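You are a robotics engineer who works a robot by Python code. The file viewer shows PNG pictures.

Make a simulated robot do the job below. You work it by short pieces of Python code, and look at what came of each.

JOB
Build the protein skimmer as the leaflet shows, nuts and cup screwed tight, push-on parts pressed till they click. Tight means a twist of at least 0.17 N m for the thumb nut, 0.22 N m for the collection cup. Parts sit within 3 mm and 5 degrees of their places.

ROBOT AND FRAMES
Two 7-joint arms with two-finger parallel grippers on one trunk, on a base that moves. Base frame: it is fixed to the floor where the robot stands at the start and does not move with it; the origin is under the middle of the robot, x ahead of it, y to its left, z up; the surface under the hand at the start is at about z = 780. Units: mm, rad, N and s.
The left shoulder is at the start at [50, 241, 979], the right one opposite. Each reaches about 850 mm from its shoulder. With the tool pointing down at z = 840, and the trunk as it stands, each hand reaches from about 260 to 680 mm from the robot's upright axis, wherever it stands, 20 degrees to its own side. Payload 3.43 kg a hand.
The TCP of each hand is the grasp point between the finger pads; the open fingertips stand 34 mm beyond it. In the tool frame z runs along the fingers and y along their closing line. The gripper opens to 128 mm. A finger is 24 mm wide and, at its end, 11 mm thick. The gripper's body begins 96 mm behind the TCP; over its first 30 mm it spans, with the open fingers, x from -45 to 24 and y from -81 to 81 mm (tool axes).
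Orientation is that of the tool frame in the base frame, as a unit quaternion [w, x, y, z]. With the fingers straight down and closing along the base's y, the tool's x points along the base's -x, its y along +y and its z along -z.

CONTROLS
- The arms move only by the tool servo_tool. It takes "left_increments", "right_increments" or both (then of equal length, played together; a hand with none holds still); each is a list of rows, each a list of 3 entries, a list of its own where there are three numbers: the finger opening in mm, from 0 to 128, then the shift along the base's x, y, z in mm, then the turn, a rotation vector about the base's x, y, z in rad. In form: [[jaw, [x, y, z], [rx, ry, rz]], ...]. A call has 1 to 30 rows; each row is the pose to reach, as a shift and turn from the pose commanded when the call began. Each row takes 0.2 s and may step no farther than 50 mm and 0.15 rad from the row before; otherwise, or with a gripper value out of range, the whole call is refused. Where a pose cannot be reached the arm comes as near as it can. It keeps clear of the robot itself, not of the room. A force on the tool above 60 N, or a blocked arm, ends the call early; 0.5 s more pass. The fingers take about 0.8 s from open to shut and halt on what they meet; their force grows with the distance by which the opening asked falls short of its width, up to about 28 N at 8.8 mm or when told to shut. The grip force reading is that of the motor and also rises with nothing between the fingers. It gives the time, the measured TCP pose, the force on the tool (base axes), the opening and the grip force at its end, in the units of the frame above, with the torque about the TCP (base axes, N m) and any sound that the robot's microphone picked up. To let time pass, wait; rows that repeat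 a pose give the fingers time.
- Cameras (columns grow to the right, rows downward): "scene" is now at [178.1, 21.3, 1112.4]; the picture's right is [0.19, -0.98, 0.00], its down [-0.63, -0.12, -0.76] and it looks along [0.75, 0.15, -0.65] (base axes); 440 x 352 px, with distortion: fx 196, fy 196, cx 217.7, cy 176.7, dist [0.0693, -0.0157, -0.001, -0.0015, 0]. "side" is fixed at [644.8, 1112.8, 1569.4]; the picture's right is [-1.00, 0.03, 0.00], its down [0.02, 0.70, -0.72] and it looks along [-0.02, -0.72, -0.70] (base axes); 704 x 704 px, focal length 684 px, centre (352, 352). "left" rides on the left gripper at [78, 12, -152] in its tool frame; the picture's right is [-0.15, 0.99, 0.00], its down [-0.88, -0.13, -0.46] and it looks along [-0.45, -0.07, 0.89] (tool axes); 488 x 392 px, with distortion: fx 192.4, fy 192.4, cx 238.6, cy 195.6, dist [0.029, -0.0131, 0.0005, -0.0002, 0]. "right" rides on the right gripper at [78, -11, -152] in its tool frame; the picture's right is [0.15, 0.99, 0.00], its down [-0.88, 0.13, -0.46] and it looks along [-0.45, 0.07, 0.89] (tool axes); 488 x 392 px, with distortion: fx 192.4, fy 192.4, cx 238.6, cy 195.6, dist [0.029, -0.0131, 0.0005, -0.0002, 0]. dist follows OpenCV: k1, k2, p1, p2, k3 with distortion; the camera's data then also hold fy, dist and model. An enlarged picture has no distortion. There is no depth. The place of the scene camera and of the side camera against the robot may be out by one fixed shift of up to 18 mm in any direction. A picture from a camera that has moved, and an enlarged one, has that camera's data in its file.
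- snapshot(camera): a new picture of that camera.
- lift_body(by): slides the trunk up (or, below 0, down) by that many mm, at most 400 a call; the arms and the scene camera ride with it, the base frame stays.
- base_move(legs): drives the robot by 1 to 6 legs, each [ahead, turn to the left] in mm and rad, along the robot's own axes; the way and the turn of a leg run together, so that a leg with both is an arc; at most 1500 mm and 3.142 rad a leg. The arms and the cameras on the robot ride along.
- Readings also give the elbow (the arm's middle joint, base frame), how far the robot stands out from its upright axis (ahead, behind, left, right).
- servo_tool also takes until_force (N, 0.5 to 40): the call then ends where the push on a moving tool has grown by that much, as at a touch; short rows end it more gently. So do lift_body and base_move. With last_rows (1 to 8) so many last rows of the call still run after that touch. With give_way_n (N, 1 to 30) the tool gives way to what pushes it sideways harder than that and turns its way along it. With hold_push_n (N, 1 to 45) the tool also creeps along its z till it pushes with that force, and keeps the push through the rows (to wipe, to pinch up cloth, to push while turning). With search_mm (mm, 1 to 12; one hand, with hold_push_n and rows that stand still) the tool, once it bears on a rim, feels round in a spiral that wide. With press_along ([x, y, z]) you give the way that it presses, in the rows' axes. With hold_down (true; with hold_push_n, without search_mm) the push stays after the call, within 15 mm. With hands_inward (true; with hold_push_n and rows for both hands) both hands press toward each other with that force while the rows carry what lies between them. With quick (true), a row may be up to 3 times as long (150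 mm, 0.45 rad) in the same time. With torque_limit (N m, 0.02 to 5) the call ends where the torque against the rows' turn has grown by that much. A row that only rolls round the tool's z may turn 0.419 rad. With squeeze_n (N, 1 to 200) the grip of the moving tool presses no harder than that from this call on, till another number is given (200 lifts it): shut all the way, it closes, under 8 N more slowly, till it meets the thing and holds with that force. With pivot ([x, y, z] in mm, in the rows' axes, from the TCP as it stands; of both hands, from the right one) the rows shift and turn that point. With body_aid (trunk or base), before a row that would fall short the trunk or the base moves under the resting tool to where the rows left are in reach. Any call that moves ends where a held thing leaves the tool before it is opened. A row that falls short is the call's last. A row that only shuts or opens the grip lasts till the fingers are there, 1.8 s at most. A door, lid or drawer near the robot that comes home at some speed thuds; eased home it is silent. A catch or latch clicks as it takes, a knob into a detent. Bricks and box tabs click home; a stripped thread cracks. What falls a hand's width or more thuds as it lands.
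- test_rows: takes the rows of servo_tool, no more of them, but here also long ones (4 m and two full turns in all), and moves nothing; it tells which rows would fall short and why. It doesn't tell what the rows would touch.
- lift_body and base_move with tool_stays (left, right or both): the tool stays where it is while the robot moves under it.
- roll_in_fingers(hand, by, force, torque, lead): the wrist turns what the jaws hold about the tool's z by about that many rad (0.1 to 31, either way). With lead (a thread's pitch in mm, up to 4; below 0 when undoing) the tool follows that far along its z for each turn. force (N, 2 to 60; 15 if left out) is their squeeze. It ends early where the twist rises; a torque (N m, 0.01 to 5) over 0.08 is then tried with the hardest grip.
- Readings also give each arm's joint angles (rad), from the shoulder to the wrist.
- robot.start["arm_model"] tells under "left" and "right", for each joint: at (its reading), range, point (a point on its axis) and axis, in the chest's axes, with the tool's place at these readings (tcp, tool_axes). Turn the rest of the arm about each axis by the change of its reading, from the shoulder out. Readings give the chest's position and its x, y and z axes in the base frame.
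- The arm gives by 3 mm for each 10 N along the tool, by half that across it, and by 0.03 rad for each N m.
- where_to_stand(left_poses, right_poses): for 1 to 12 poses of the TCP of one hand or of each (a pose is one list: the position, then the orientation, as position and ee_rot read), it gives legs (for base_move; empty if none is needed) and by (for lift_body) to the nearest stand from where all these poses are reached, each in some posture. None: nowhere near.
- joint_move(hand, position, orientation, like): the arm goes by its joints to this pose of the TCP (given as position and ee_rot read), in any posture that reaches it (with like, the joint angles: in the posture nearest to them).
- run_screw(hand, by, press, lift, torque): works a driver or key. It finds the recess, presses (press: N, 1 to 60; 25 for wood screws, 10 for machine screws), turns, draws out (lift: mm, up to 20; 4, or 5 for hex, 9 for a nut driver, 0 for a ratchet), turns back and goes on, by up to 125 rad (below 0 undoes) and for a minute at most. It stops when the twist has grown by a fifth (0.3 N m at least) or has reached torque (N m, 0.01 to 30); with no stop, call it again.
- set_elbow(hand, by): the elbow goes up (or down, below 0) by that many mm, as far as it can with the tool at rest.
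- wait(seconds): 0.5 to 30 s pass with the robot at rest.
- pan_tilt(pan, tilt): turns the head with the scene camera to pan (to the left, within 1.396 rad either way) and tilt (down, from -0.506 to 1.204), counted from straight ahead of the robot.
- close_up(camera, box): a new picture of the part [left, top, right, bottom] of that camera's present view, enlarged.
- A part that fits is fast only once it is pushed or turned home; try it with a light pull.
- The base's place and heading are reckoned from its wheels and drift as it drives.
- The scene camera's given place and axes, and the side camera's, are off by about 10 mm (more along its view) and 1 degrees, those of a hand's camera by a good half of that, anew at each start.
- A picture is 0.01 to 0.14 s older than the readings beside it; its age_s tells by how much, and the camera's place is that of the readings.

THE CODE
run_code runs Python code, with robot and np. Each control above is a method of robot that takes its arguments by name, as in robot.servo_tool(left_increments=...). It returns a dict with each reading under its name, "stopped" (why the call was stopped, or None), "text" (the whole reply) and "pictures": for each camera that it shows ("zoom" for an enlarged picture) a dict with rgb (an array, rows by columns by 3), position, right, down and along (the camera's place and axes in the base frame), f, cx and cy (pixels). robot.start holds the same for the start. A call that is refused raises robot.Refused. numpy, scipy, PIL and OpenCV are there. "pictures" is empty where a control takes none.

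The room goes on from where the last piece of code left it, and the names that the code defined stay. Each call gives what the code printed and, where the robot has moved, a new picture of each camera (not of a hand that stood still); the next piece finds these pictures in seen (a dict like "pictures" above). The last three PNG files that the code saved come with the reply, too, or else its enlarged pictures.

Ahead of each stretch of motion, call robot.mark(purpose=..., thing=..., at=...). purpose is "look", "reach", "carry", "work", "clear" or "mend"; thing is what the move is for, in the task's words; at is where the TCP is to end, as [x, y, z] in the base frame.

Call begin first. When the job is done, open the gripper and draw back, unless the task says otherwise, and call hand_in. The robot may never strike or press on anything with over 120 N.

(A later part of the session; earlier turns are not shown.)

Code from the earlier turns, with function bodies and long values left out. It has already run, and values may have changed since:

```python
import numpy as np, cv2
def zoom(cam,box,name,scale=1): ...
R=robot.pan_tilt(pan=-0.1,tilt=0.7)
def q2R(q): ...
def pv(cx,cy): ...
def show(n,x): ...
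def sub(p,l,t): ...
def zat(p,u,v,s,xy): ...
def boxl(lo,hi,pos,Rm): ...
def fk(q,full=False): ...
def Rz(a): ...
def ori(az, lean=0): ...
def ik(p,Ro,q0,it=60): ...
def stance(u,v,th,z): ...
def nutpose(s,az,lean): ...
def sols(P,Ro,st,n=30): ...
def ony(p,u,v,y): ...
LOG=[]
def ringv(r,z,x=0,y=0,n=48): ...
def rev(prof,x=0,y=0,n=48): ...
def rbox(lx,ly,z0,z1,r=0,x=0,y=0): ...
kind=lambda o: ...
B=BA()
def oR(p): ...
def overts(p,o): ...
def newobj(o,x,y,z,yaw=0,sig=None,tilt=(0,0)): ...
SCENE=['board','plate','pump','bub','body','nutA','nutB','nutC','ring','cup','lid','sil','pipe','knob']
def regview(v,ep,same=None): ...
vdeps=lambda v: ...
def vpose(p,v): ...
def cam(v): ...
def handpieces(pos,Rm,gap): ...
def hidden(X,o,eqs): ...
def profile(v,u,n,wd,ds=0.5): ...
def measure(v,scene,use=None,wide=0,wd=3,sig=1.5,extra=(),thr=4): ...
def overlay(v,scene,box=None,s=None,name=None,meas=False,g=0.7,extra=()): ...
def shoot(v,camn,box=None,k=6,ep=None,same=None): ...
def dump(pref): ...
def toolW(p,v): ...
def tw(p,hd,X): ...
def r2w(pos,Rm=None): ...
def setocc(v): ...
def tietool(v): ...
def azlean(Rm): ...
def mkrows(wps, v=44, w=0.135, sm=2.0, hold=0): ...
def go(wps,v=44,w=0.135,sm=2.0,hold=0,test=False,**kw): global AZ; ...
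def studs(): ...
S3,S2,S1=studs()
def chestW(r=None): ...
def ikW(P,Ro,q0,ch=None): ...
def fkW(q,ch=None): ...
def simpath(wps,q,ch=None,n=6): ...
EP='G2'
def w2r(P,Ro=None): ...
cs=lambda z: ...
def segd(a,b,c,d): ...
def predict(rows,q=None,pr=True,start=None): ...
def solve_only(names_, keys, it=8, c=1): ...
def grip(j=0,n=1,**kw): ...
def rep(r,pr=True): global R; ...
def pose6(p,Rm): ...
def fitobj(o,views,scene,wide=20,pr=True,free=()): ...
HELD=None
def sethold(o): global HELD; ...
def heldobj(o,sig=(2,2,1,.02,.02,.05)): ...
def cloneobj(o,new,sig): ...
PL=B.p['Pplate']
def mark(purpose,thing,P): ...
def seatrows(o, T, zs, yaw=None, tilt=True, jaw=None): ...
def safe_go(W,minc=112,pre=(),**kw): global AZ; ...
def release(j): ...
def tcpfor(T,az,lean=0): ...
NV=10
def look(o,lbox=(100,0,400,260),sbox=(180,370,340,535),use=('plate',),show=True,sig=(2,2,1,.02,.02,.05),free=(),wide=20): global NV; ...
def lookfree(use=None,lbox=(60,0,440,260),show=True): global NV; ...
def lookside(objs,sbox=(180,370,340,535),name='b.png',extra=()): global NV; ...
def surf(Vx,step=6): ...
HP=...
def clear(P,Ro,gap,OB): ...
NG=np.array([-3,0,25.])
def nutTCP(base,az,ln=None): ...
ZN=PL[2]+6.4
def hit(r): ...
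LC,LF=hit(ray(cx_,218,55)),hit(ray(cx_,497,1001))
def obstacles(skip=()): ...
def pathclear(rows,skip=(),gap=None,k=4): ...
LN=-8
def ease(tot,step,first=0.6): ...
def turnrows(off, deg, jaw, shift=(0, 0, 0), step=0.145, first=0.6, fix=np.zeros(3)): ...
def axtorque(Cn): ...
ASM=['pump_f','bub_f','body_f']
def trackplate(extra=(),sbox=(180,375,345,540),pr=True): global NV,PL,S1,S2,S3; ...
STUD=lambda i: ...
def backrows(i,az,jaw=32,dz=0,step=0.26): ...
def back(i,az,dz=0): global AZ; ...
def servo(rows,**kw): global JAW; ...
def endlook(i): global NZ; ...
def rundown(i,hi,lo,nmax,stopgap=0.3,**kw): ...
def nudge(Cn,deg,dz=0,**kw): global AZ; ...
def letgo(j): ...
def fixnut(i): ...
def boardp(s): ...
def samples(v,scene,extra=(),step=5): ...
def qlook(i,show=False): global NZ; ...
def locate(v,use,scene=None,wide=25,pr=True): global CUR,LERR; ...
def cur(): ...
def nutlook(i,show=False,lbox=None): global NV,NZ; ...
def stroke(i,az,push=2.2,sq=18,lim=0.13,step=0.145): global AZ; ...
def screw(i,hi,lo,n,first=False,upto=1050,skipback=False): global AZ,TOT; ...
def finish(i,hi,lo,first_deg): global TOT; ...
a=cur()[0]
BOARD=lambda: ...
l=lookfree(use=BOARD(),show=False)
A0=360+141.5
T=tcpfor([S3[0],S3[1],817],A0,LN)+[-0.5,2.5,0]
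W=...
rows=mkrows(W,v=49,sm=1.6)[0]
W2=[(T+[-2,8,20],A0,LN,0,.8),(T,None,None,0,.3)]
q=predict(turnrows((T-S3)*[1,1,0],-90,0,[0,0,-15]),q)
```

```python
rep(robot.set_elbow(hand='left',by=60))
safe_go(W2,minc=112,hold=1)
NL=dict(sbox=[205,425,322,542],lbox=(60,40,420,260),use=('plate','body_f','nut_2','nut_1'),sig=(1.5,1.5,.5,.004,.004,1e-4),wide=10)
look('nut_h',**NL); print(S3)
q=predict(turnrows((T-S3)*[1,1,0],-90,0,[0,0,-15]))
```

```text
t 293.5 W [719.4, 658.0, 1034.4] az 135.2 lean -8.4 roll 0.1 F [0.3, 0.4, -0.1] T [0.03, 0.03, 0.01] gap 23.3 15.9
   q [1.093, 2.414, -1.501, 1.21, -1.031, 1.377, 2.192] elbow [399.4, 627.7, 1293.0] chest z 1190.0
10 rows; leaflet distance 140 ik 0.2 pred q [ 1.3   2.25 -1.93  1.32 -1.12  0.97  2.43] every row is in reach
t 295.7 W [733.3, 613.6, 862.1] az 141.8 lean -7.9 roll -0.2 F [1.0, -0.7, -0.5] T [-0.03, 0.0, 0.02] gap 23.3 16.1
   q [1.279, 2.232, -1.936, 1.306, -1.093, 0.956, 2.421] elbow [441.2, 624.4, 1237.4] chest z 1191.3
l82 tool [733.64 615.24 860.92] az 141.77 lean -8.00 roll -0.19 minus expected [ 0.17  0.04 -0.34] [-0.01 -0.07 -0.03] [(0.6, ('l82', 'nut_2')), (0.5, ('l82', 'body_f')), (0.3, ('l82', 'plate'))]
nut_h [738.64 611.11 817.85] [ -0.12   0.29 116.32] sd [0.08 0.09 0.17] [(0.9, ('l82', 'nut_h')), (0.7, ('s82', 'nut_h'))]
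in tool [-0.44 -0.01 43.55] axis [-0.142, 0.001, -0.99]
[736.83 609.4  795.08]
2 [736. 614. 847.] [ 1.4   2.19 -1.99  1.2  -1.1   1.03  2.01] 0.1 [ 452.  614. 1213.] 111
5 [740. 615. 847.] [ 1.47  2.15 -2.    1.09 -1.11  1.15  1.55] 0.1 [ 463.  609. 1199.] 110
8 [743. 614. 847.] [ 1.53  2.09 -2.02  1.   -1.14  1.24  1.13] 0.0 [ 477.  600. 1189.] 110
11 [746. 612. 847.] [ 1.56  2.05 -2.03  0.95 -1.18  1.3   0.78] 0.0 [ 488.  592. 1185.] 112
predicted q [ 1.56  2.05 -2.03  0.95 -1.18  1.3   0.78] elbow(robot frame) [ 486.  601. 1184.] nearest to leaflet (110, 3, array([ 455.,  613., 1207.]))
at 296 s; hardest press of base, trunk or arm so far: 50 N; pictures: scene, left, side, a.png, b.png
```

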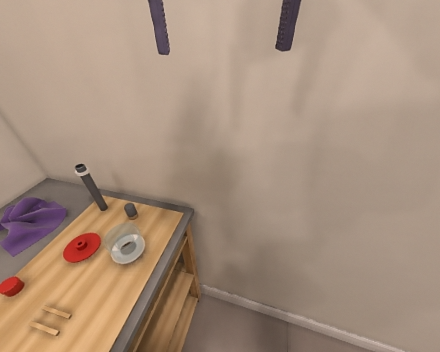

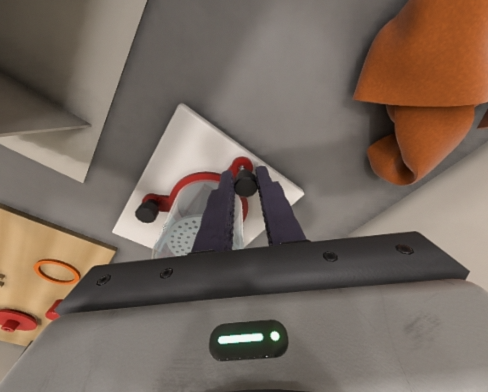

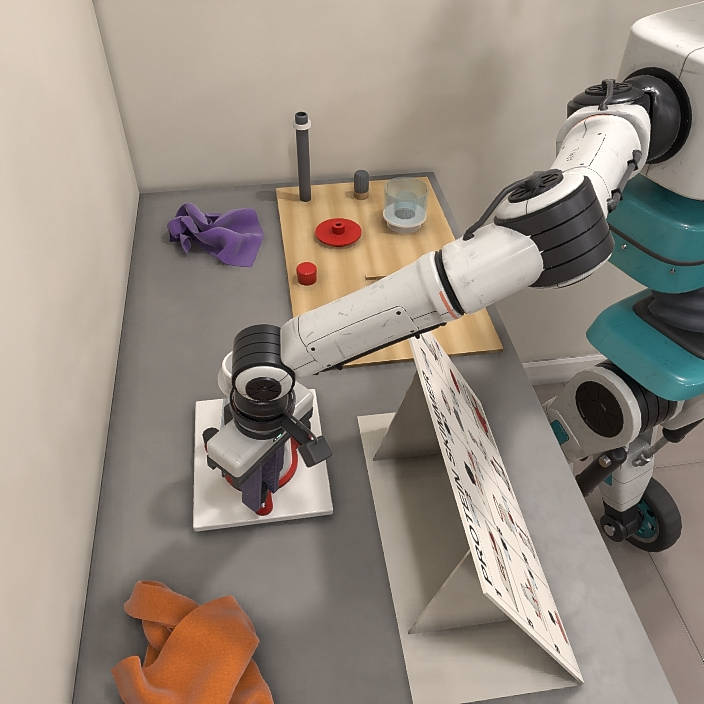

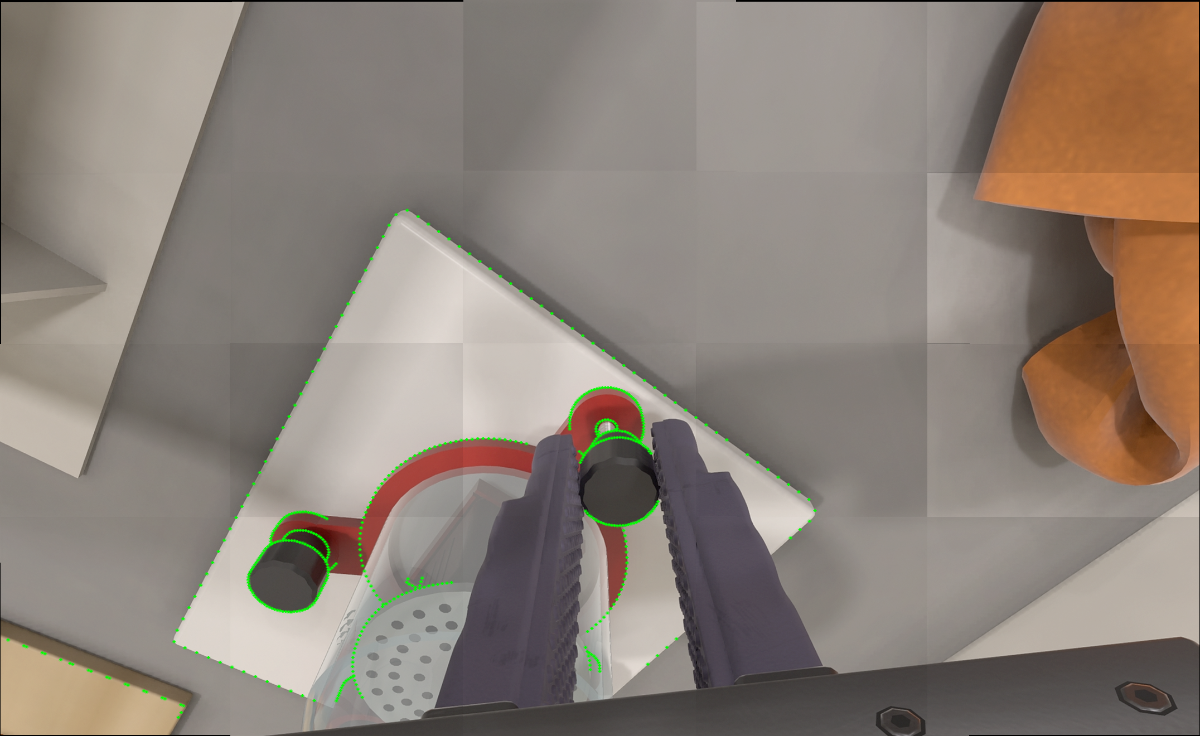

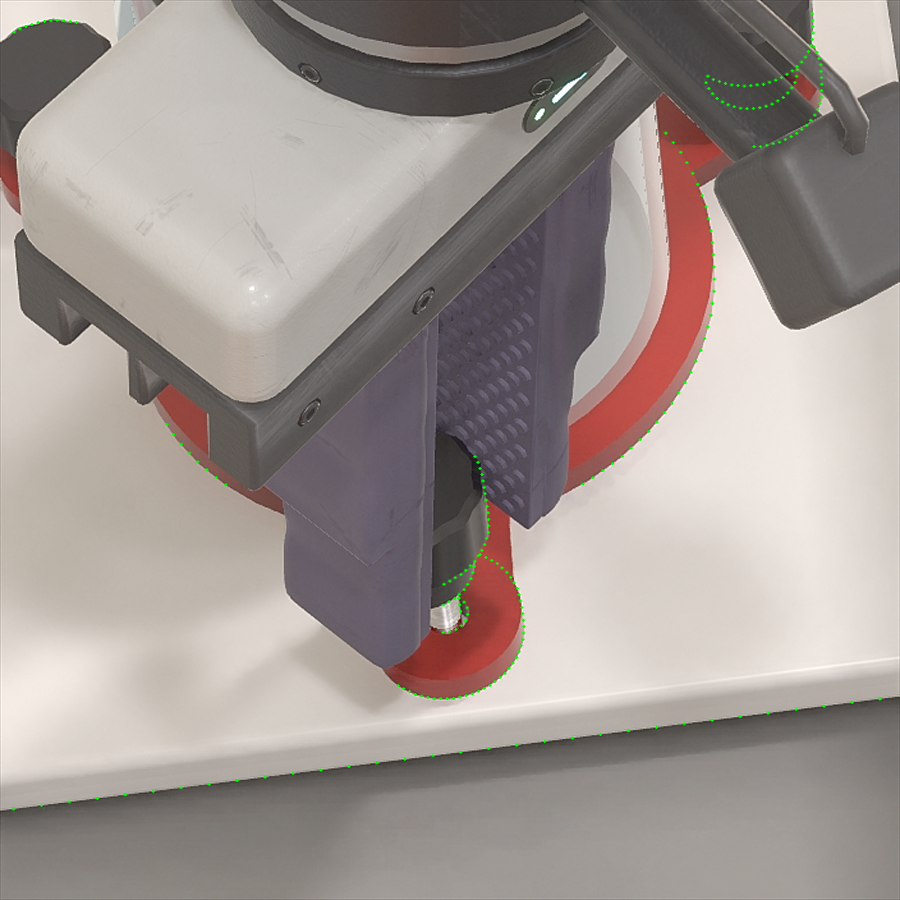

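```python
def trackplate(extra=(),sbox=(180,375,345,540),pr=True):
    global NV,S1,S2,S3,PL
    NV+=1; s='s%d'%NV; shoot(s,'side',sbox); setocc(s); P0_=B.p['Pplate'].copy()
    newobj('plate',*P0_[:3],P0_[5],[10,10,.002,1e-5,1e-5,.1]); P=fitobj('plate',[s],SCENE+list(extra),wide=20,pr=False)
    for o in ASM:
        Q=B.p['P'+o]; X=Rz(P[5]-P0_[5])@(Q[:3]-P0_[:3])+P[:3]; newobj(o,*X,Q[5]+P[5]-P0_[5],[1,1,.05,1e-3,1e-3,.01 if kind(o) in('body','pump') else 1e-4],Q[3:5])
    S3,S2,S1=studs(); PL=B.p['Pplate']
    if pr: print('plate',PL[:2],'%.2f'%np.degrees(PL[5]),'moved',PL[:2]-P0_[:2],'%.2f'%np.degrees(PL[5]-P0_[5]))
    return s
def leafd():
    pts=fkW(R['left_joint angles'])[2]; return round(min(segd(pts[1],pts[3],LC,LF),segd(pts[3],pts[5],LC,LF)))
servo(seatrows('nut_h',S3,[816.5,815,813.5,812,810.5,809,807.5,806,804.5,803,801.5,800.5],tilt=False),until_force=4)
NZ=ZN+2.2; TOT=0; nutlook(3,True); zb_=(cur()[0]+cur()[1]@HELD[0])[2]-ZN; print('gap by hand',zb_); NZ=ZN+2.2
assert abs(zb_-2.2)<1.2
QUIET=True; mark('work','thumb nut 3: screw down',cur()[0])
screw(3,503.3,410.3,1,first=True); print(leafd()); assert leafd()>95
screw(3,503.3,410.3,2); print(leafd())
```

```text
t 297.9 W [730.4, 610.5, 853.3] az 141.8 lean -7.9 roll -0.1 F [0.6, 1.2, -0.3] T [0.04, -0.01, 0.01] gap 23.3 16.3
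   q [1.281, 2.231, -1.96, 1.321, -1.093, 0.929, 2.429] elbow [441.6, 621.7, 1235.8] chest z 1191.2
   >> stopped in row 8 (left hand): the force on the tool changed by as much as was asked; the commanded pose now lies on the row's line, as far along as the tool got
plate [745.58 535.72] 96.79 moved [-0.01 -0.03] 0.01
l83 tool [730.7  612.45 852.58] az 141.75 lean -8.09 roll -0.28 minus expected [ 0.47 -0.34 -0.36] [-0.24 -0.05 -0.06] [(1.4, ('l83', 'nut_h')), (0.8, ('l83', 'board')), (0.7, ('l83', 'nut_2')), (0.5, ('l83', 'body_f'))]
gap to ear 3.90 | head in tool [-2.52  1.5  30.03]
gap by hand 8.027150141155289
Traceback (most recent call last):
  File "code87", line 15, in <module>
    assert abs(zb_-2.2)<1.2
           ^^^^^^^^^^^^^^^^
AssertionError
at 298 s; hardest press of base, trunk or arm so far: 50 N; pictures: scene, left, side, a.png, b.png
```

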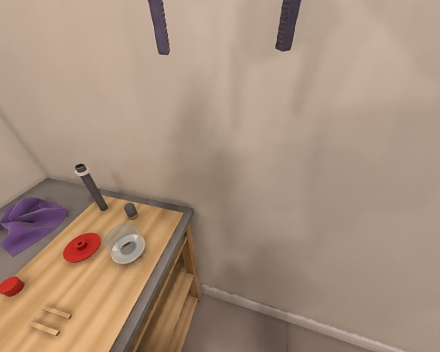

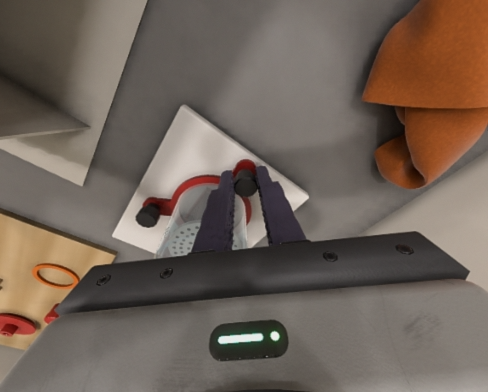

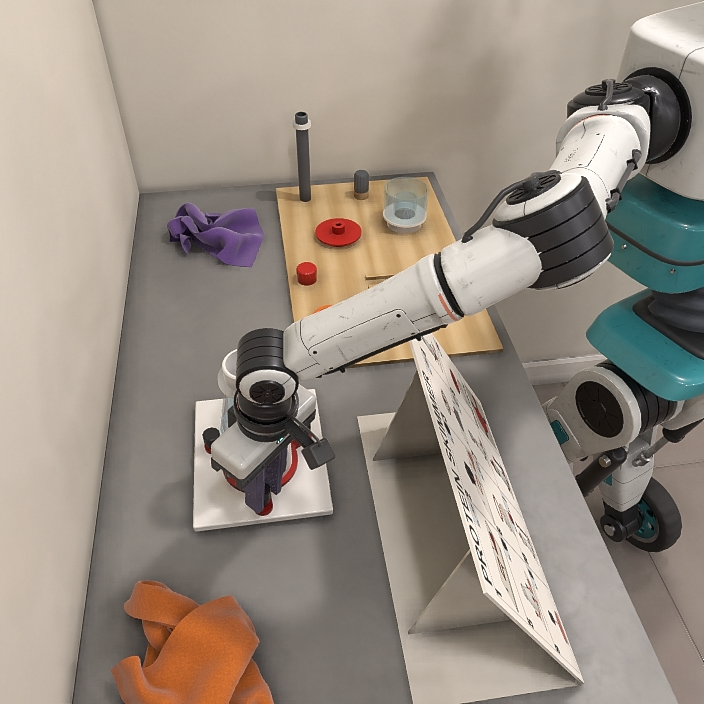

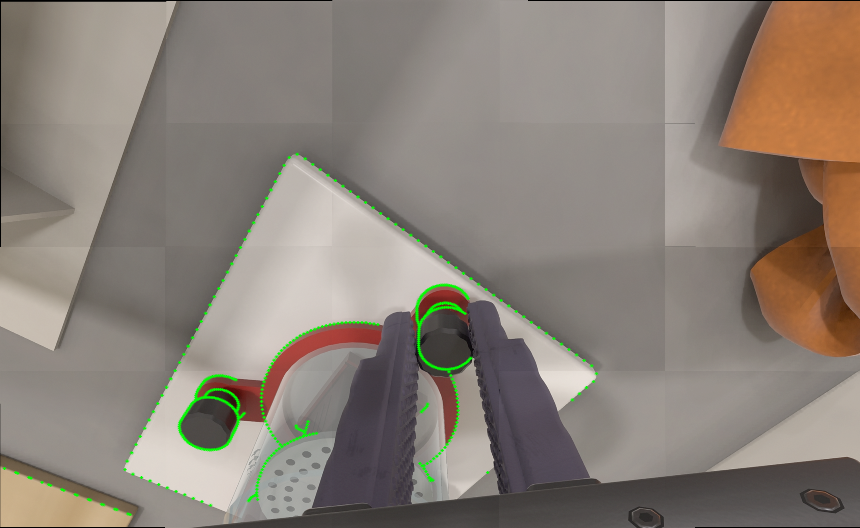

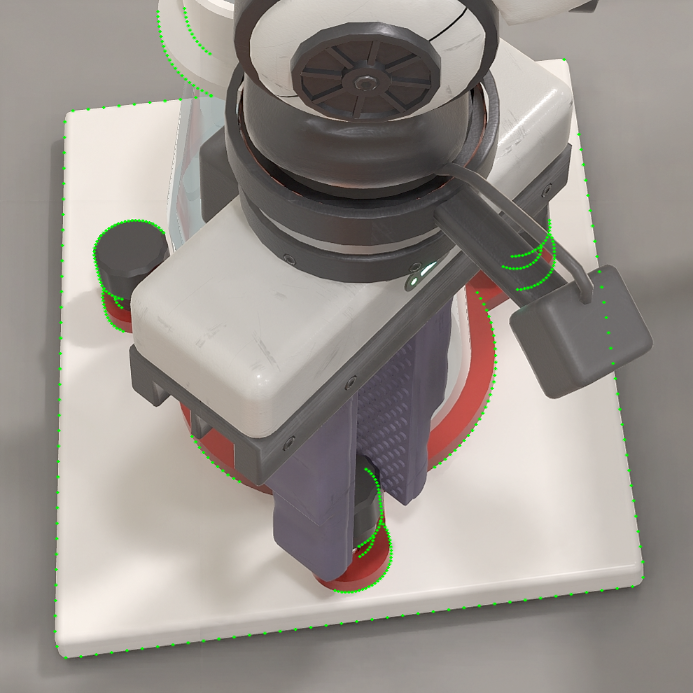

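```python
QUIET=False
look('nut_h',show=False,**NL); P=B.p['Pnut_h']; print(S3)
tg=P[:3]+0.85*(S3-P[:3])
servo(seatrows('nut_h',tg,[P[2]+0.3,P[2],808,806.5,805,803.5,802,800.5,800],tilt=False),until_force=5)
NZ=ZN+2.2; TOT=0; nutlook(3,True); zb_=(cur()[0]+cur()[1]@HELD[0])[2]-ZN; print('gap by hand',zb_); NZ=ZN+2.2
```

```text
l84 tool [730.74 612.33 852.9 ] az 141.74 lean -7.95 roll -0.16 minus expected [ 0.52 -0.47 -0.04] [-0.06 -0.01 -0.07] [(0.7, ('l84', 'nut_2')), (0.4, ('l84', 'body_f')), (0.3, ('l84', 'plate'))]
nut_h [735.69 608.23 809.71] [  0.02   0.48 116.29] sd [0.08 0.09 0.18] [(0.9, ('l84', 'nut_h')), (0.8, ('s84', 'nut_h'))]
in tool [-0.39 -0.03 43.66] axis [-0.145, 0.002, -0.989]
[736.81 609.36 795.08]
t 299.5 W [731.7, 609.7, 852.6] az 141.8 lean -7.8 roll -0.3 F [-0.9, 1.1, 0.0] T [0.04, 0.04, 0.01] gap 23.3 15.9
   q [1.283, 2.224, -1.963, 1.311, -1.089, 0.929, 2.424] elbow [440.8, 624.0, 1230.6] chest z 1191.2
   >> stopped in row 5 (left hand): the force on the tool changed by as much as was asked; the commanded pose now lies on the row's line, as far along as the tool got
plate [745.58 535.72] 96.79 moved [0. 0.] -0.00
l85 tool [731.9  613.01 851.77] az 141.71 lean -7.95 roll -0.32 minus expected [ 0.08  0.5  -0.42] [-0.11 -0.06 -0.09] [(1.3, ('l85', 'nut_h')), (1.0, ('l85', 'board')), (0.7, ('l85', 'nut_2')), (0.5, ('l85', 'body_f'))]
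gap to ear 2.93 | head in tool [-1.97  0.34 30.11]
gap by hand 7.095444527547443
at 299 s; hardest press of base, trunk or arm so far: 50 N; pictures: scene, side, a.png, b.png
```

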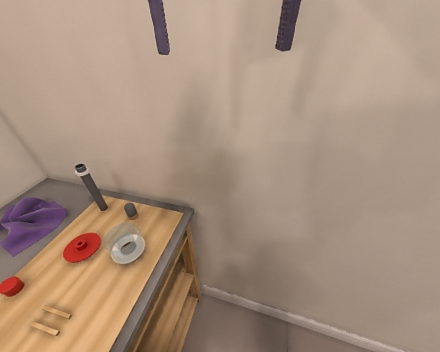

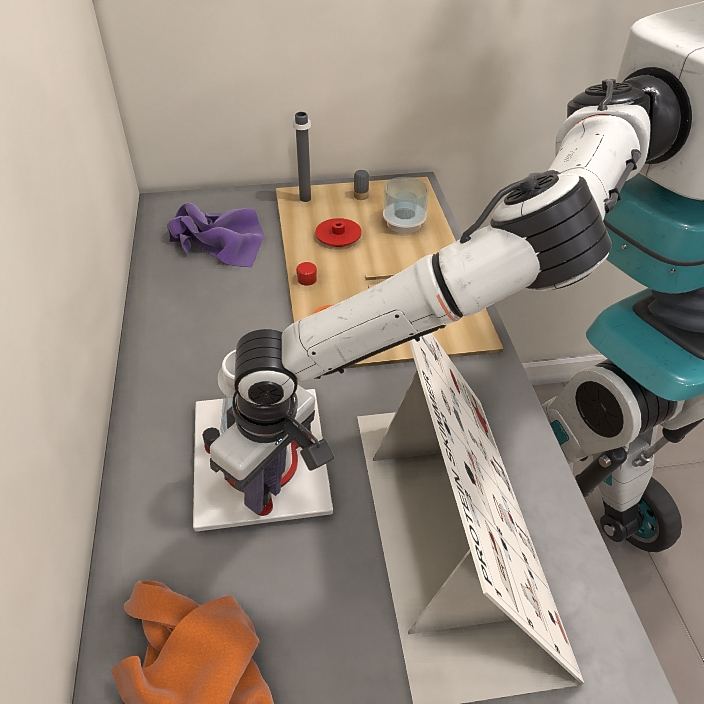

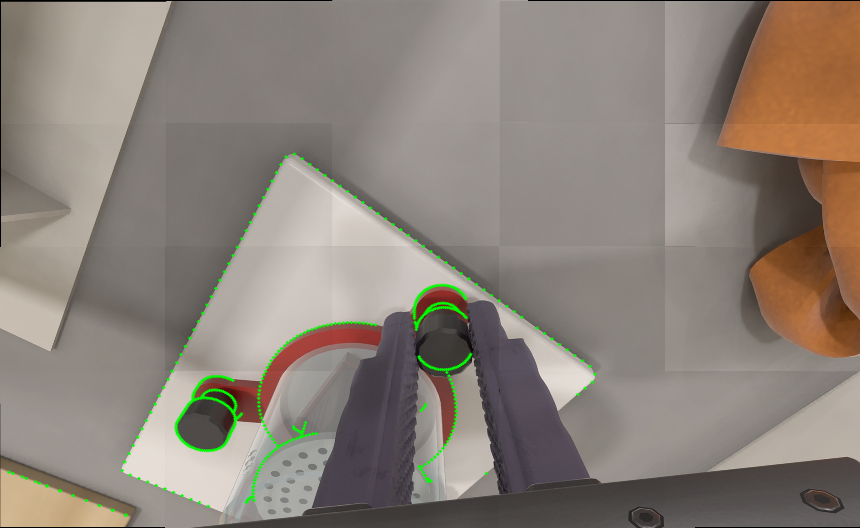

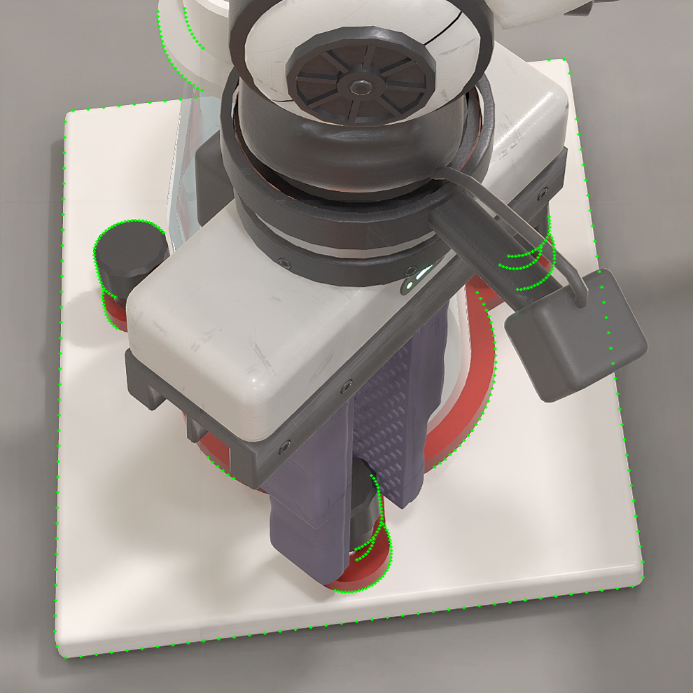

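```python
print(NL)
vs=look('nut_h',**NL); print(STUD(3), B.p['Pnut_h'], (cur()[0]+cur()[1]@HELD[0])-np.array([*STUD(3)[:2],ZN]))
rep(R)
```

```text
{'sbox': [205, 425, 322, 542], 'lbox': (60, 40, 420, 260), 'use': ('plate', 'body_f', 'nut_2', 'nut_1'), 'sig': (1.5, 1.5, 0.5, 0.004, 0.004, 0.0001), 'wide': 10}
l86 tool [731.85 612.9  852.03] az 141.72 lean -7.86 roll -0.18 minus expected [ 0.03  0.39 -0.16] [ 0.05 -0.08 -0.08] [(0.7, ('l86', 'nut_2')), (0.5, ('l86', 'body_f')), (0.3, ('l86', 'plate'))]
nut_h [736.73 608.8  808.79] [  0.13   0.67 116.28] sd [0.08 0.09 0.18] [(0.9, ('l86', 'nut_h')), (0.7, ('s86', 'nut_h'))]
in tool [-0.4  -0.05 43.71] axis [-0.147, 0.002, -0.989]
[736.81 609.36 795.08] [736.73 608.8  808.79   0.     0.01   2.03] [-0.07 -0.56  7.3 ]
t 299.5 W [731.7, 609.7, 852.6] az 141.8 lean -7.8 roll -0.3 F [-0.9, 1.1, 0.0] T [0.04, 0.04, 0.01] gap 23.3 15.9
   q [1.283, 2.224, -1.963, 1.311, -1.089, 0.929, 2.424] elbow [440.8, 624.0, 1230.6] chest z 1191.2
   >> stopped in row 5 (left hand): the force on the tool changed by as much as was asked; the commanded pose now lies on the row's line, as far along as the tool got
at 299 s; hardest press of base, trunk or arm so far: 50 N; pictures: a.png, b.png
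```

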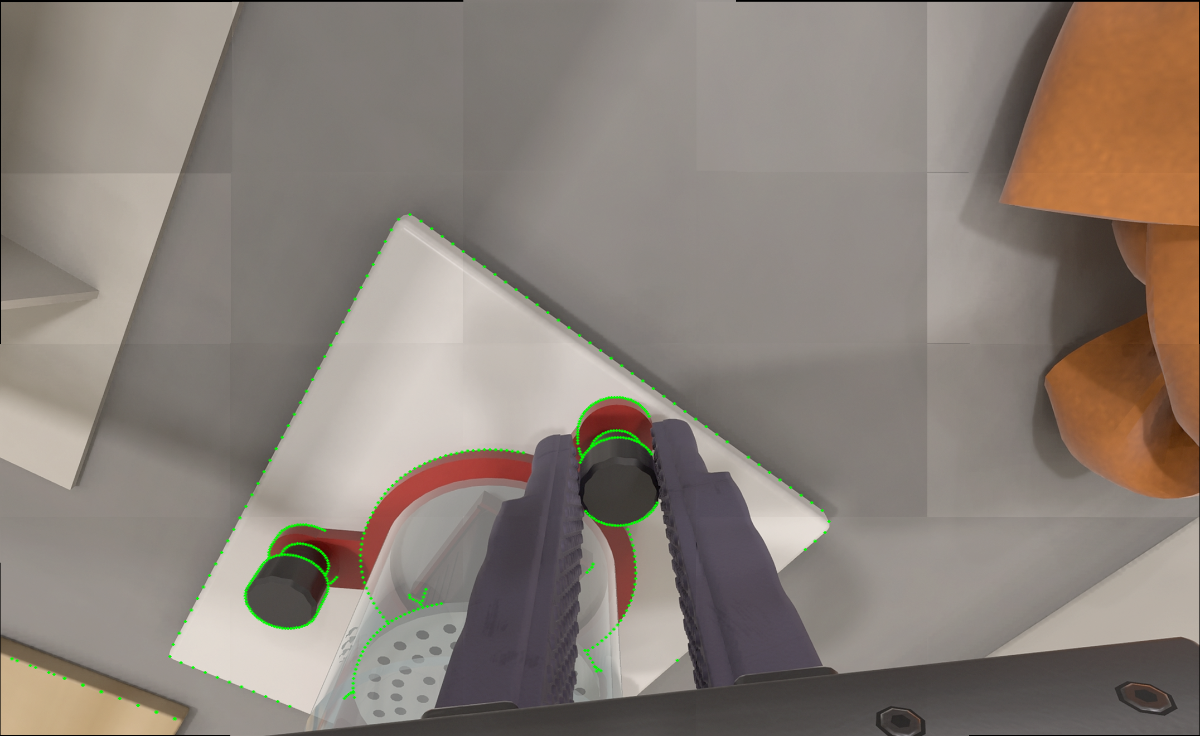

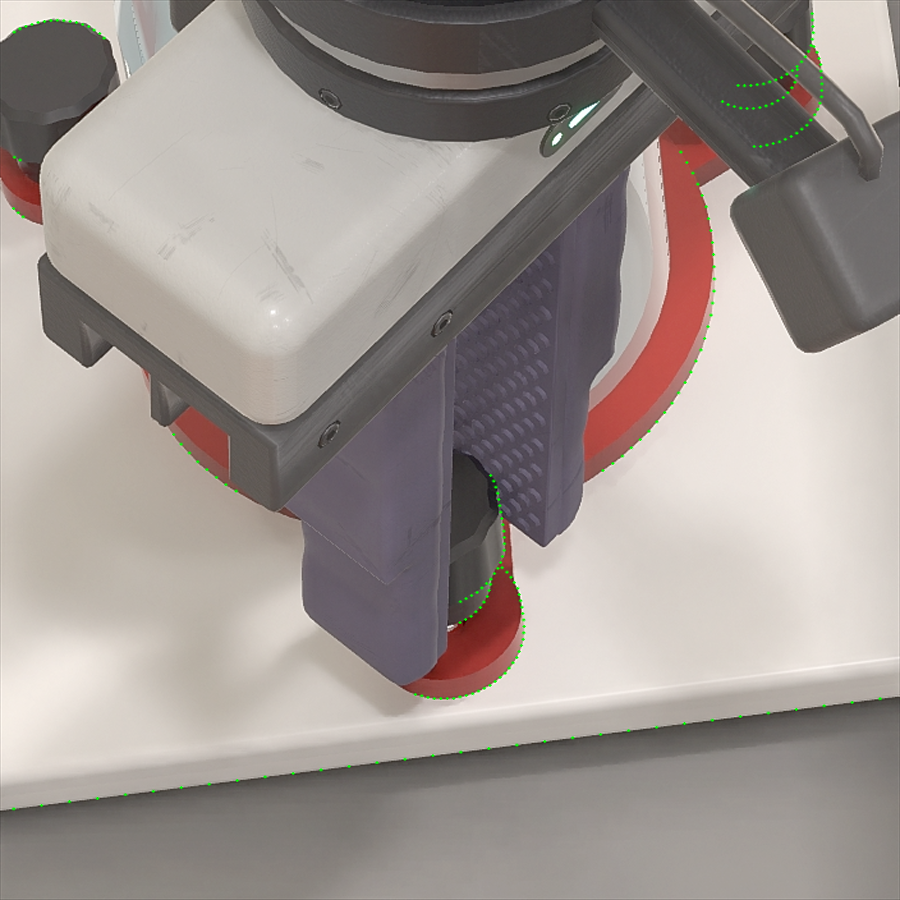

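```python
for r in LOG[-6:]:
    p,Rm=r2w(r['left_position'],q2R(r['left_ee_rot']))
    print(r['t'],p.round(1),fkW(r['left_joint angles'])[0].round(1),r['left_ft_force'],r['left_wrist_torque'],r['left_finger_gap'],r['stopped'])
print(LOG[-1]['text'])
print(B.p['Snut'], B.p['Splate'])
```

```text
292.6 [ 719.5  658.3 1034.3] [ 719.2  658.3 1035.4] [-0.3, -0.2, -0.9] [0.0, 0.0, -0.02] 23.3 None
293.5 [ 719.4  658.  1034.4] [ 719.   658.8 1036.2] [0.3, 0.4, -0.1] [0.03, 0.03, 0.01] 23.3 None
295.7 [733.3 613.6 862.1] [733.6 612.9 861.5] [1.0, -0.7, -0.5] [-0.03, 0.0, 0.02] 23.3 None
297.9 [730.4 610.5 853.3] [730.  611.2 853.7] [0.6, 1.2, -0.3] [0.04, -0.01, 0.01] 23.3 stopped in row 8 (left hand): the force on the tool changed by as much as was asked; the commanded pose now lies on the row's line, as far along as the tool got
299.5 [731.7 609.7 852.6] [732.  611.3 852.9] [-0.9, 1.1, 0.0] [0.04, 0.04, 0.01] 23.3 stopped in row 5 (left hand): the force on the tool changed by as much as was asked; the commanded pose now lies on the row's line, as far along as the tool got
299.5 [731.7 609.7 852.6] [732.  611.3 852.9] [-0.9, 1.1, 0.0] [0.04, 0.04, 0.01] 23.3 stopped in row 5 (left hand): the force on the tool changed by as much as was asked; the commanded pose now lies on the row's line, as far along as the tool got
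t: 299.5
left_position: [728.9, 623.6, 852.0]
left_ee_rot: [0.064, 0.318, 0.946, -0.024]
left_ft_force: [-0.9, 1.1, 0.0]
left_wrist_torque: [0.04, 0.04, 0.01]
left_finger_gap: 23.3
left_finger_force: 15.9
left_joint angles: [1.283, 2.224, -1.963, 1.311, -1.089, 0.929, 2.424]
left_elbow: [440.8, 624.0, 1230.6]
right_position: [244.9, -134.8, 1326.9]
right_ee_rot: [0.0, 0.499, 0.867, 0.0]
right_ft_force: [0.7, 0.0, 0.5]
right_wrist_torque: [0.03, -0.04, -0.01]
right_finger_gap: 127.9
right_finger_force: 0.1
right_joint angles: [2.52, 0.054, -1.995, 0.878, 2.51, -1.944, 0.796]
right_elbow: [-17.8, -55.7, 1439.1]
left joints allow a turn about the tool's z of: [5.411, -1.571]
trunk travel left (down, up): [-362.0, 39.0]
robot x, y, heading: [70.9, 274.1, -1.047]
stands out: [485.0, 280.0, 811.0, 314.0]
chest position: [70.7, 271.3, 1191.2]
chest axes: [[0.5024, -0.8646, 0.0001], [0.8646, 0.5024, 0.0], [-0.0001, 0.0001, 1.0]]
head pan, tilt: [-0.098, 0.7]
hardest press of base, trunk or arm so far: 50 N
stops so far: 3
stopped in row 5 (left hand): the force on the tool changed by as much as was asked; the commanded pose now lies on the row's line, as far along as the tool got
[12.13 11.13 24.46  8.72] [ 222.56  184.44    3.03  -19.02   55.38   49.2     7.85   17.88   24.13 -108.15   74.16   15.74    2.97   12.7    12.1 ]
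at 299 s; hardest press of base, trunk or arm so far: 50 N; pictures: none, as the robot has not moved
```

```python
a,Rm=cur(); print(clear(a,Rm,23.3,obstacles(())))
print(SCENE, ASM, NG, LN)
z=zoom('side',[170,300,400,530],'a.png'); z=zoom('scene',[0,60,160,220],'b.png')
```

```text
[(('f', 'body_f'), 5.4), (('box', 'body_f'), 8.0), (('palm', 'body_f'), 10.7), (('f', 'plate'), 11.8), (('f', 'bub_f'), 12.7), (('f', 'pump_f'), 13.3), (('wrist', 'body_f'), 21.2)]
['board', 'plate', 'ring', 'cup', 'lid', 'sil', 'pipe', 'knob', 'pump_f', 'bub_f', 'body_f', 'nut_2', 'nut_1'] ['pump_f', 'bub_f', 'body_f', 'nut_2', 'nut_1'] [-3.  0. 25.] -8
at 299 s; hardest press of base, trunk or arm so far: 50 N; pictures: a.png, b.png
```

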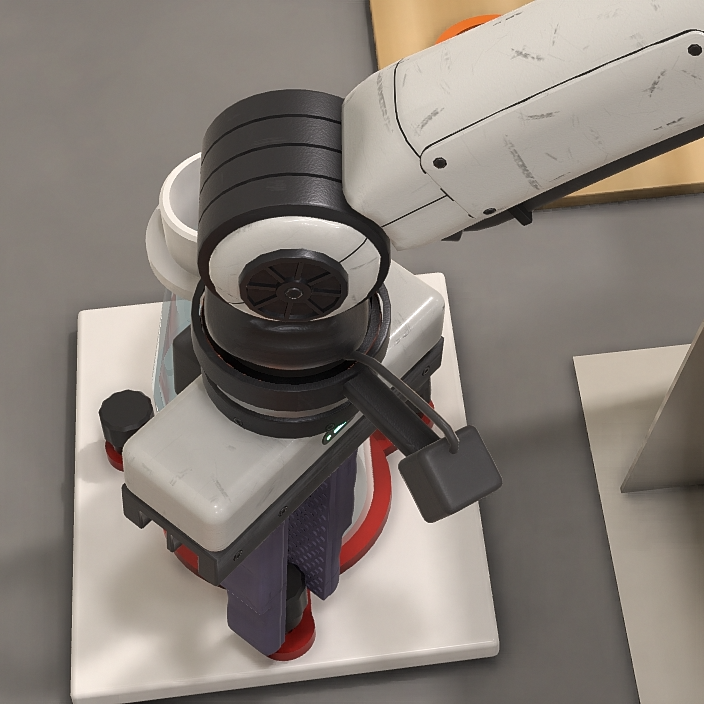

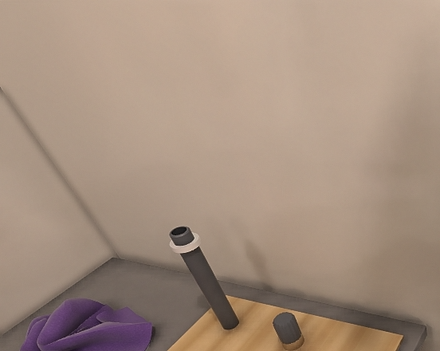

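```python
print(HP.keys(), [ (k,HP[k].min(0),HP[k].max(0)) for k in HP])
Pb=B.p['Pbody_f']; print(Pb, B.p['Sbody'])
for i,r in enumerate(LOG):
    p,Rm=r2w(r['left_position'],q2R(r['left_ee_rot'])); p=(p+fkW(r['left_joint angles'])[0])/2+[0,2,-0.6]
    if p[2]<870 and np.hypot(*(p[:2]-Pb[:2]))<100 and np.hypot(*(p[:2]-Pb[:2]))>50:
        c=Rm.T@(np.array([Pb[0],Pb[1],973.7])-p)
        if c[1]>-200 and (r['stopped'] or i>len(LOG)-5 or r['left_finger_gap']>28): print(i,r['t'],p.round(1),'az %.1f lean %.1f'%azlean(Rm),'collar in tool',c.round(1),r['left_ft_force'],r['left_wrist_torque'],r['left_finger_gap'],bool(r['stopped']))
```

```text
dict_keys(['palm', 'box', 'cam', 'brk', 'wrist', 'wj']) [('palm', array([ -25.,  -63., -140.]), array([ 25.,  63., -96.])), ('box', array([ -45. ,  -17.5, -142. ]), array([ -23. ,   17.5, -102. ])), ('cam', array([  59.2 ,  -10.22, -192.8 ]), array([ 111.66,   30.39, -142.58])), ('brk', array([  30.,    1., -176.]), array([  80.,   17., -160.])), ('wrist', array([ -38.87,  -38.87, -200.  ]), array([  38.87,   38.87, -140.  ])), ('wj', array([ -56.26,  -56.26, -272.  ]), array([  56.26,   56.26, -204.  ]))]
[745.18 536.09 794.73  -0.    -0.    -0.4 ] [ 52.94   6.35  74.13  12.92   3.74  36.05 172.55 178.62  28.02 200.64  23.94  43.  ]
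30 96.0 [686.  485.7 846. ] az 259.7 lean -8.1 collar in tool [ -77.4  -49.7 -117.8] [-0.1, -0.3, 0.3] [0.03, -0.01, 0.02] 23.5 True
32 100.6 [688.5 483.9 846. ] az 262.3 lean -8.3 collar in tool [ -77.1  -49.2 -117.9] [-0.1, 0.2, 0.9] [-0.01, 0.01, -0.01] 31.4 False
35 106.5 [685.9 485.8 846.8] az 262.1 lean -8.3 collar in tool [ -75.6  -51.8 -117.3] [-0.5, 0.7, -0.4] [0.01, 0.04, 0.01] 32.3 False
38 112.6 [686.  484.6 847.1] az 261.8 lean -8.0 collar in tool [ -76.5  -51.  -117.2] [-0.3, -0.3, 0.5] [0.01, 0.0, -0.01] 32.5 False
41 119.1 [686.1 484.4 846.4] az 263.4 lean -7.9 collar in tool [ -75.   -52.4 -118.3] [-1.0, -0.3, 0.3] [-0.02, -0.01, -0.01] 32.3 False
44 125.4 [686.3 484.5 846. ] az 263.2 lean -7.9 collar in tool [ -75.1  -51.3 -118.9] [-0.5, 0.3, -0.7] [0.0, 0.01, -0.04] 32.7 False
47 131.9 [686.5 483.9 844.7] az 262.7 lean -7.9 collar in tool [ -76.5  -51.  -119.9] [-0.3, 0.0, 0.0] [-0.01, -0.02, 0.0] 32.5 False
50 138.1 [684.9 484.9 845.5] az 263.1 lean -8.0 collar in tool [ -75.4  -53.3 -119. ] [1.0, 0.2, -1.2] [-0.01, 0.01, 0.0] 32.5 False
53 144.2 [684.4 484.7 844.1] az 263.1 lean -8.3 collar in tool [ -76.4  -54.4 -119.8] [-0.4, 0.3, 0.3] [0.04, -0.05, 0.0] 32.1 False
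56 152.5 [686.  485.5 843.6] az 263.6 lean -8.2 collar in tool [ -74.9  -52.5 -121. ] [0.4, -0.2, -0.1] [0.0, 0.04, 0.03] 32.4 False
59 160.7 [685.5 485.2 843.8] az 263.4 lean -8.0 collar in tool [ -75.1  -52.8 -120.8] [-0.5, 0.2, -0.4] [-0.02, -0.02, 0.02] 32.2 False
62 168.9 [685.4 484.  845.6] az 262.8 lean -8.3 collar in tool [ -77.1  -51.7 -118.6] [-0.1, 0.7, 0.0] [0.02, -0.01, 0.02] 32.3 False
65 177.4 [685.4 485.8 842.2] az 262.7 lean -8.2 collar in tool [ -75.7  -52.1 -122.3] [-0.1, 1.0, 0.0] [-0.01, 0.0, -0.02] 32.3 False
67 181.0 [683.5 485.8 841.8] az 242.5 lean -8.2 collar in tool [ -91.1  -30.7 -120.3] [-0.1, 0.6, 0.9] [0.04, -0.03, -0.08] 23.2 True
73 187.2 [680.8 486.6 841.3] az 218.1 lean -8.2 collar in tool [ -99.4   -0.2 -119.4] [0.2, 0.0, 0.5] [-0.04, -0.02, -0.02] 36.1 False
78 200.0 [820.4 509.6 846.3] az 21.8 lean -8.4 collar in tool [ -78.1  -52.4 -117.3] [0.3, -1.3, -2.3] [0.07, -0.07, 0.01] 23.3 True
80 205.1 [818.5 508.3 846. ] az 23.6 lean -8.1 collar in tool [ -73.4  -55.1 -118.5] [0.0, 0.5, -0.4] [0.01, 0.01, 0.02] 32.5 False
83 211.4 [820.1 513.7 841.5] az 23.5 lean -8.0 collar in tool [ -77.6  -50.1 -122.7] [-0.6, -0.6, 0.6] [-0.02, -0.01, 0.03] 32.6 False
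86 217.8 [820.2 509.8 847.8] az 23.6 lean -8.2 collar in tool [ -75.7  -52.8 -116.8] [0.7, -0.4, -0.1] [0.0, -0.02, -0.04] 31.5 False
89 224.3 [819.7 509.  845.5] az 23.2 lean -8.2 collar in tool [ -75.6  -54.3 -118.6] [-0.3, 0.7, 0.9] [0.02, 0.02, -0.06] 31.8 False
92 230.7 [820.  508.9 845. ] az 23.4 lean -7.7 collar in tool [ -74.7  -54.7 -119.7] [0.1, 0.4, 0.6] [0.0, -0.04, 0.02] 31.8 False
95 237.3 [821.1 508.5 845.7] az 23.6 lean -8.5 collar in tool [ -77.   -54.8 -118.2] [1.0, 0.3, 0.5] [0.01, -0.03, 0.01] 31.8 False
98 243.7 [819.7 509.2 845.5] az 23.5 lean -8.3 collar in tool [ -75.4  -55.  -118.3] [-0.1, 0.3, -0.4] [0.0, -0.01, 0.03] 31.7 False
101 250.5 [820.5 508.7 844. ] az 23.4 lean -8.1 collar in tool [ -75.9  -55.  -120.2] [0.9, 0.7, -0.1] [0.01, -0.01, 0.0] 31.7 False
104 257.3 [819.3 507.  845.9] az 23.7 lean -8.5 collar in tool [ -74.6  -55.8 -118.3] [0.4, 0.1, 0.5] [-0.02, 0.03, -0.02] 31.8 False
107 263.8 [820.  509.9 844.7] az 23.2 lean -8.4 collar in tool [ -76.7  -53.9 -118.9] [0.1, -0.3, -0.3] [-0.01, -0.03, 0.03] 32.6 False
110 270.7 [820.  506.7 844.7] az 23.5 lean -8.0 collar in tool [ -74.2  -56.7 -119.8] [0.2, -0.2, 0.1] [-0.02, -0.03, -0.02] 32.2 False
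115 278.9 [816.6 501.7 843.3] az -58.1 lean -8.3 collar in tool [ -84.9   42.9 -119.3] [-0.1, 0.1, 0.0] [0.01, 0.03, 0.0] 33.4 False
121 295.7 [733.4 615.2 861.2] az 141.8 lean -7.9 collar in tool [ -73.1  -55.4 -103.2] [1.0, -0.7, -0.5] [-0.03, 0.0, 0.02] 23.3 False
122 297.9 [730.2 612.8 852.9] az 141.8 lean -7.9 collar in tool [ -75.3  -51.3 -111.4] [0.6, 1.2, -0.3] [0.04, -0.01, 0.01] 23.3 True
123 299.5 [731.8 612.5 852.2] az 141.8 lean -7.8 collar in tool [ -73.8  -52.4 -112.3] [-0.9, 1.1, 0.0] [0.04, 0.04, 0.01] 23.3 True
124 299.5 [731.8 612.5 852.2] az 141.8 lean -7.8 collar in tool [ -73.8  -52.4 -112.3] [-0.9, 1.1, 0.0] [0.04, 0.04, 0.01] 23.3 True
at 299 s; hardest press of base, trunk or arm so far: 50 N; pictures: none, as the robot has not moved
```

```python
QUIET=False
a,Rm=cur(); mark('carry','thumb nut',a+[0,0.7,-5.1])
Rg=Rz(B.p[EP][3])
rows=[[0,(Rg.T@np.array(d)).round(2).tolist(),[0,0,0]] for d in ([-0.1,0.8,-0.5],[-0.1,0.8,-2],[-0.1,0.8,-4],[-0.1,0.8,-6],[-0.1,0.8,-7.5],[-0.1,0.8,-7.5])]
servo(rows,until_force=9)
vs=look('nut_h',**NL); print((cur()[0]+cur()[1]@HELD[0])-np.array([*STUD(3)[:2],ZN]))
```

```text
t 300.8 W [731.7, 611.2, 846.8] az 141.8 lean -7.9 roll -0.2 F [-3.0, -0.8, 7.4] T [0.0, 0.07, -0.07] gap 23.3 16.5
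   q [1.299, 2.215, -1.986, 1.297, -1.08, 0.92, 2.412] elbow [442.8, 625.6, 1229.5] chest z 1190.1
l87 tool [731.58 613.59 846.9 ] az 141.69 lean -7.98 roll -0.23 minus expected [-0.29  0.51  0.77] [-0.02 -0.04 -0.11] [(0.7, ('l87', 'nut_2')), (0.4, ('l87', 'body_f')), (0.3, ('l87', 'plate'))]
nut_h [736.43 609.52 803.84] [  0.06   0.67 116.25] sd [0.08 0.09 0.17] [(0.9, ('l87', 'nut_h')), (0.6, ('s87', 'nut_h'))]
in tool [-0.28 -0.01 43.52] axis [-0.149, 0.002, -0.989]
[-0.38  0.16  2.35]
at 301 s; hardest press of base, trunk or arm so far: 50 N; pictures: scene, left, side, a.png, b.png
```

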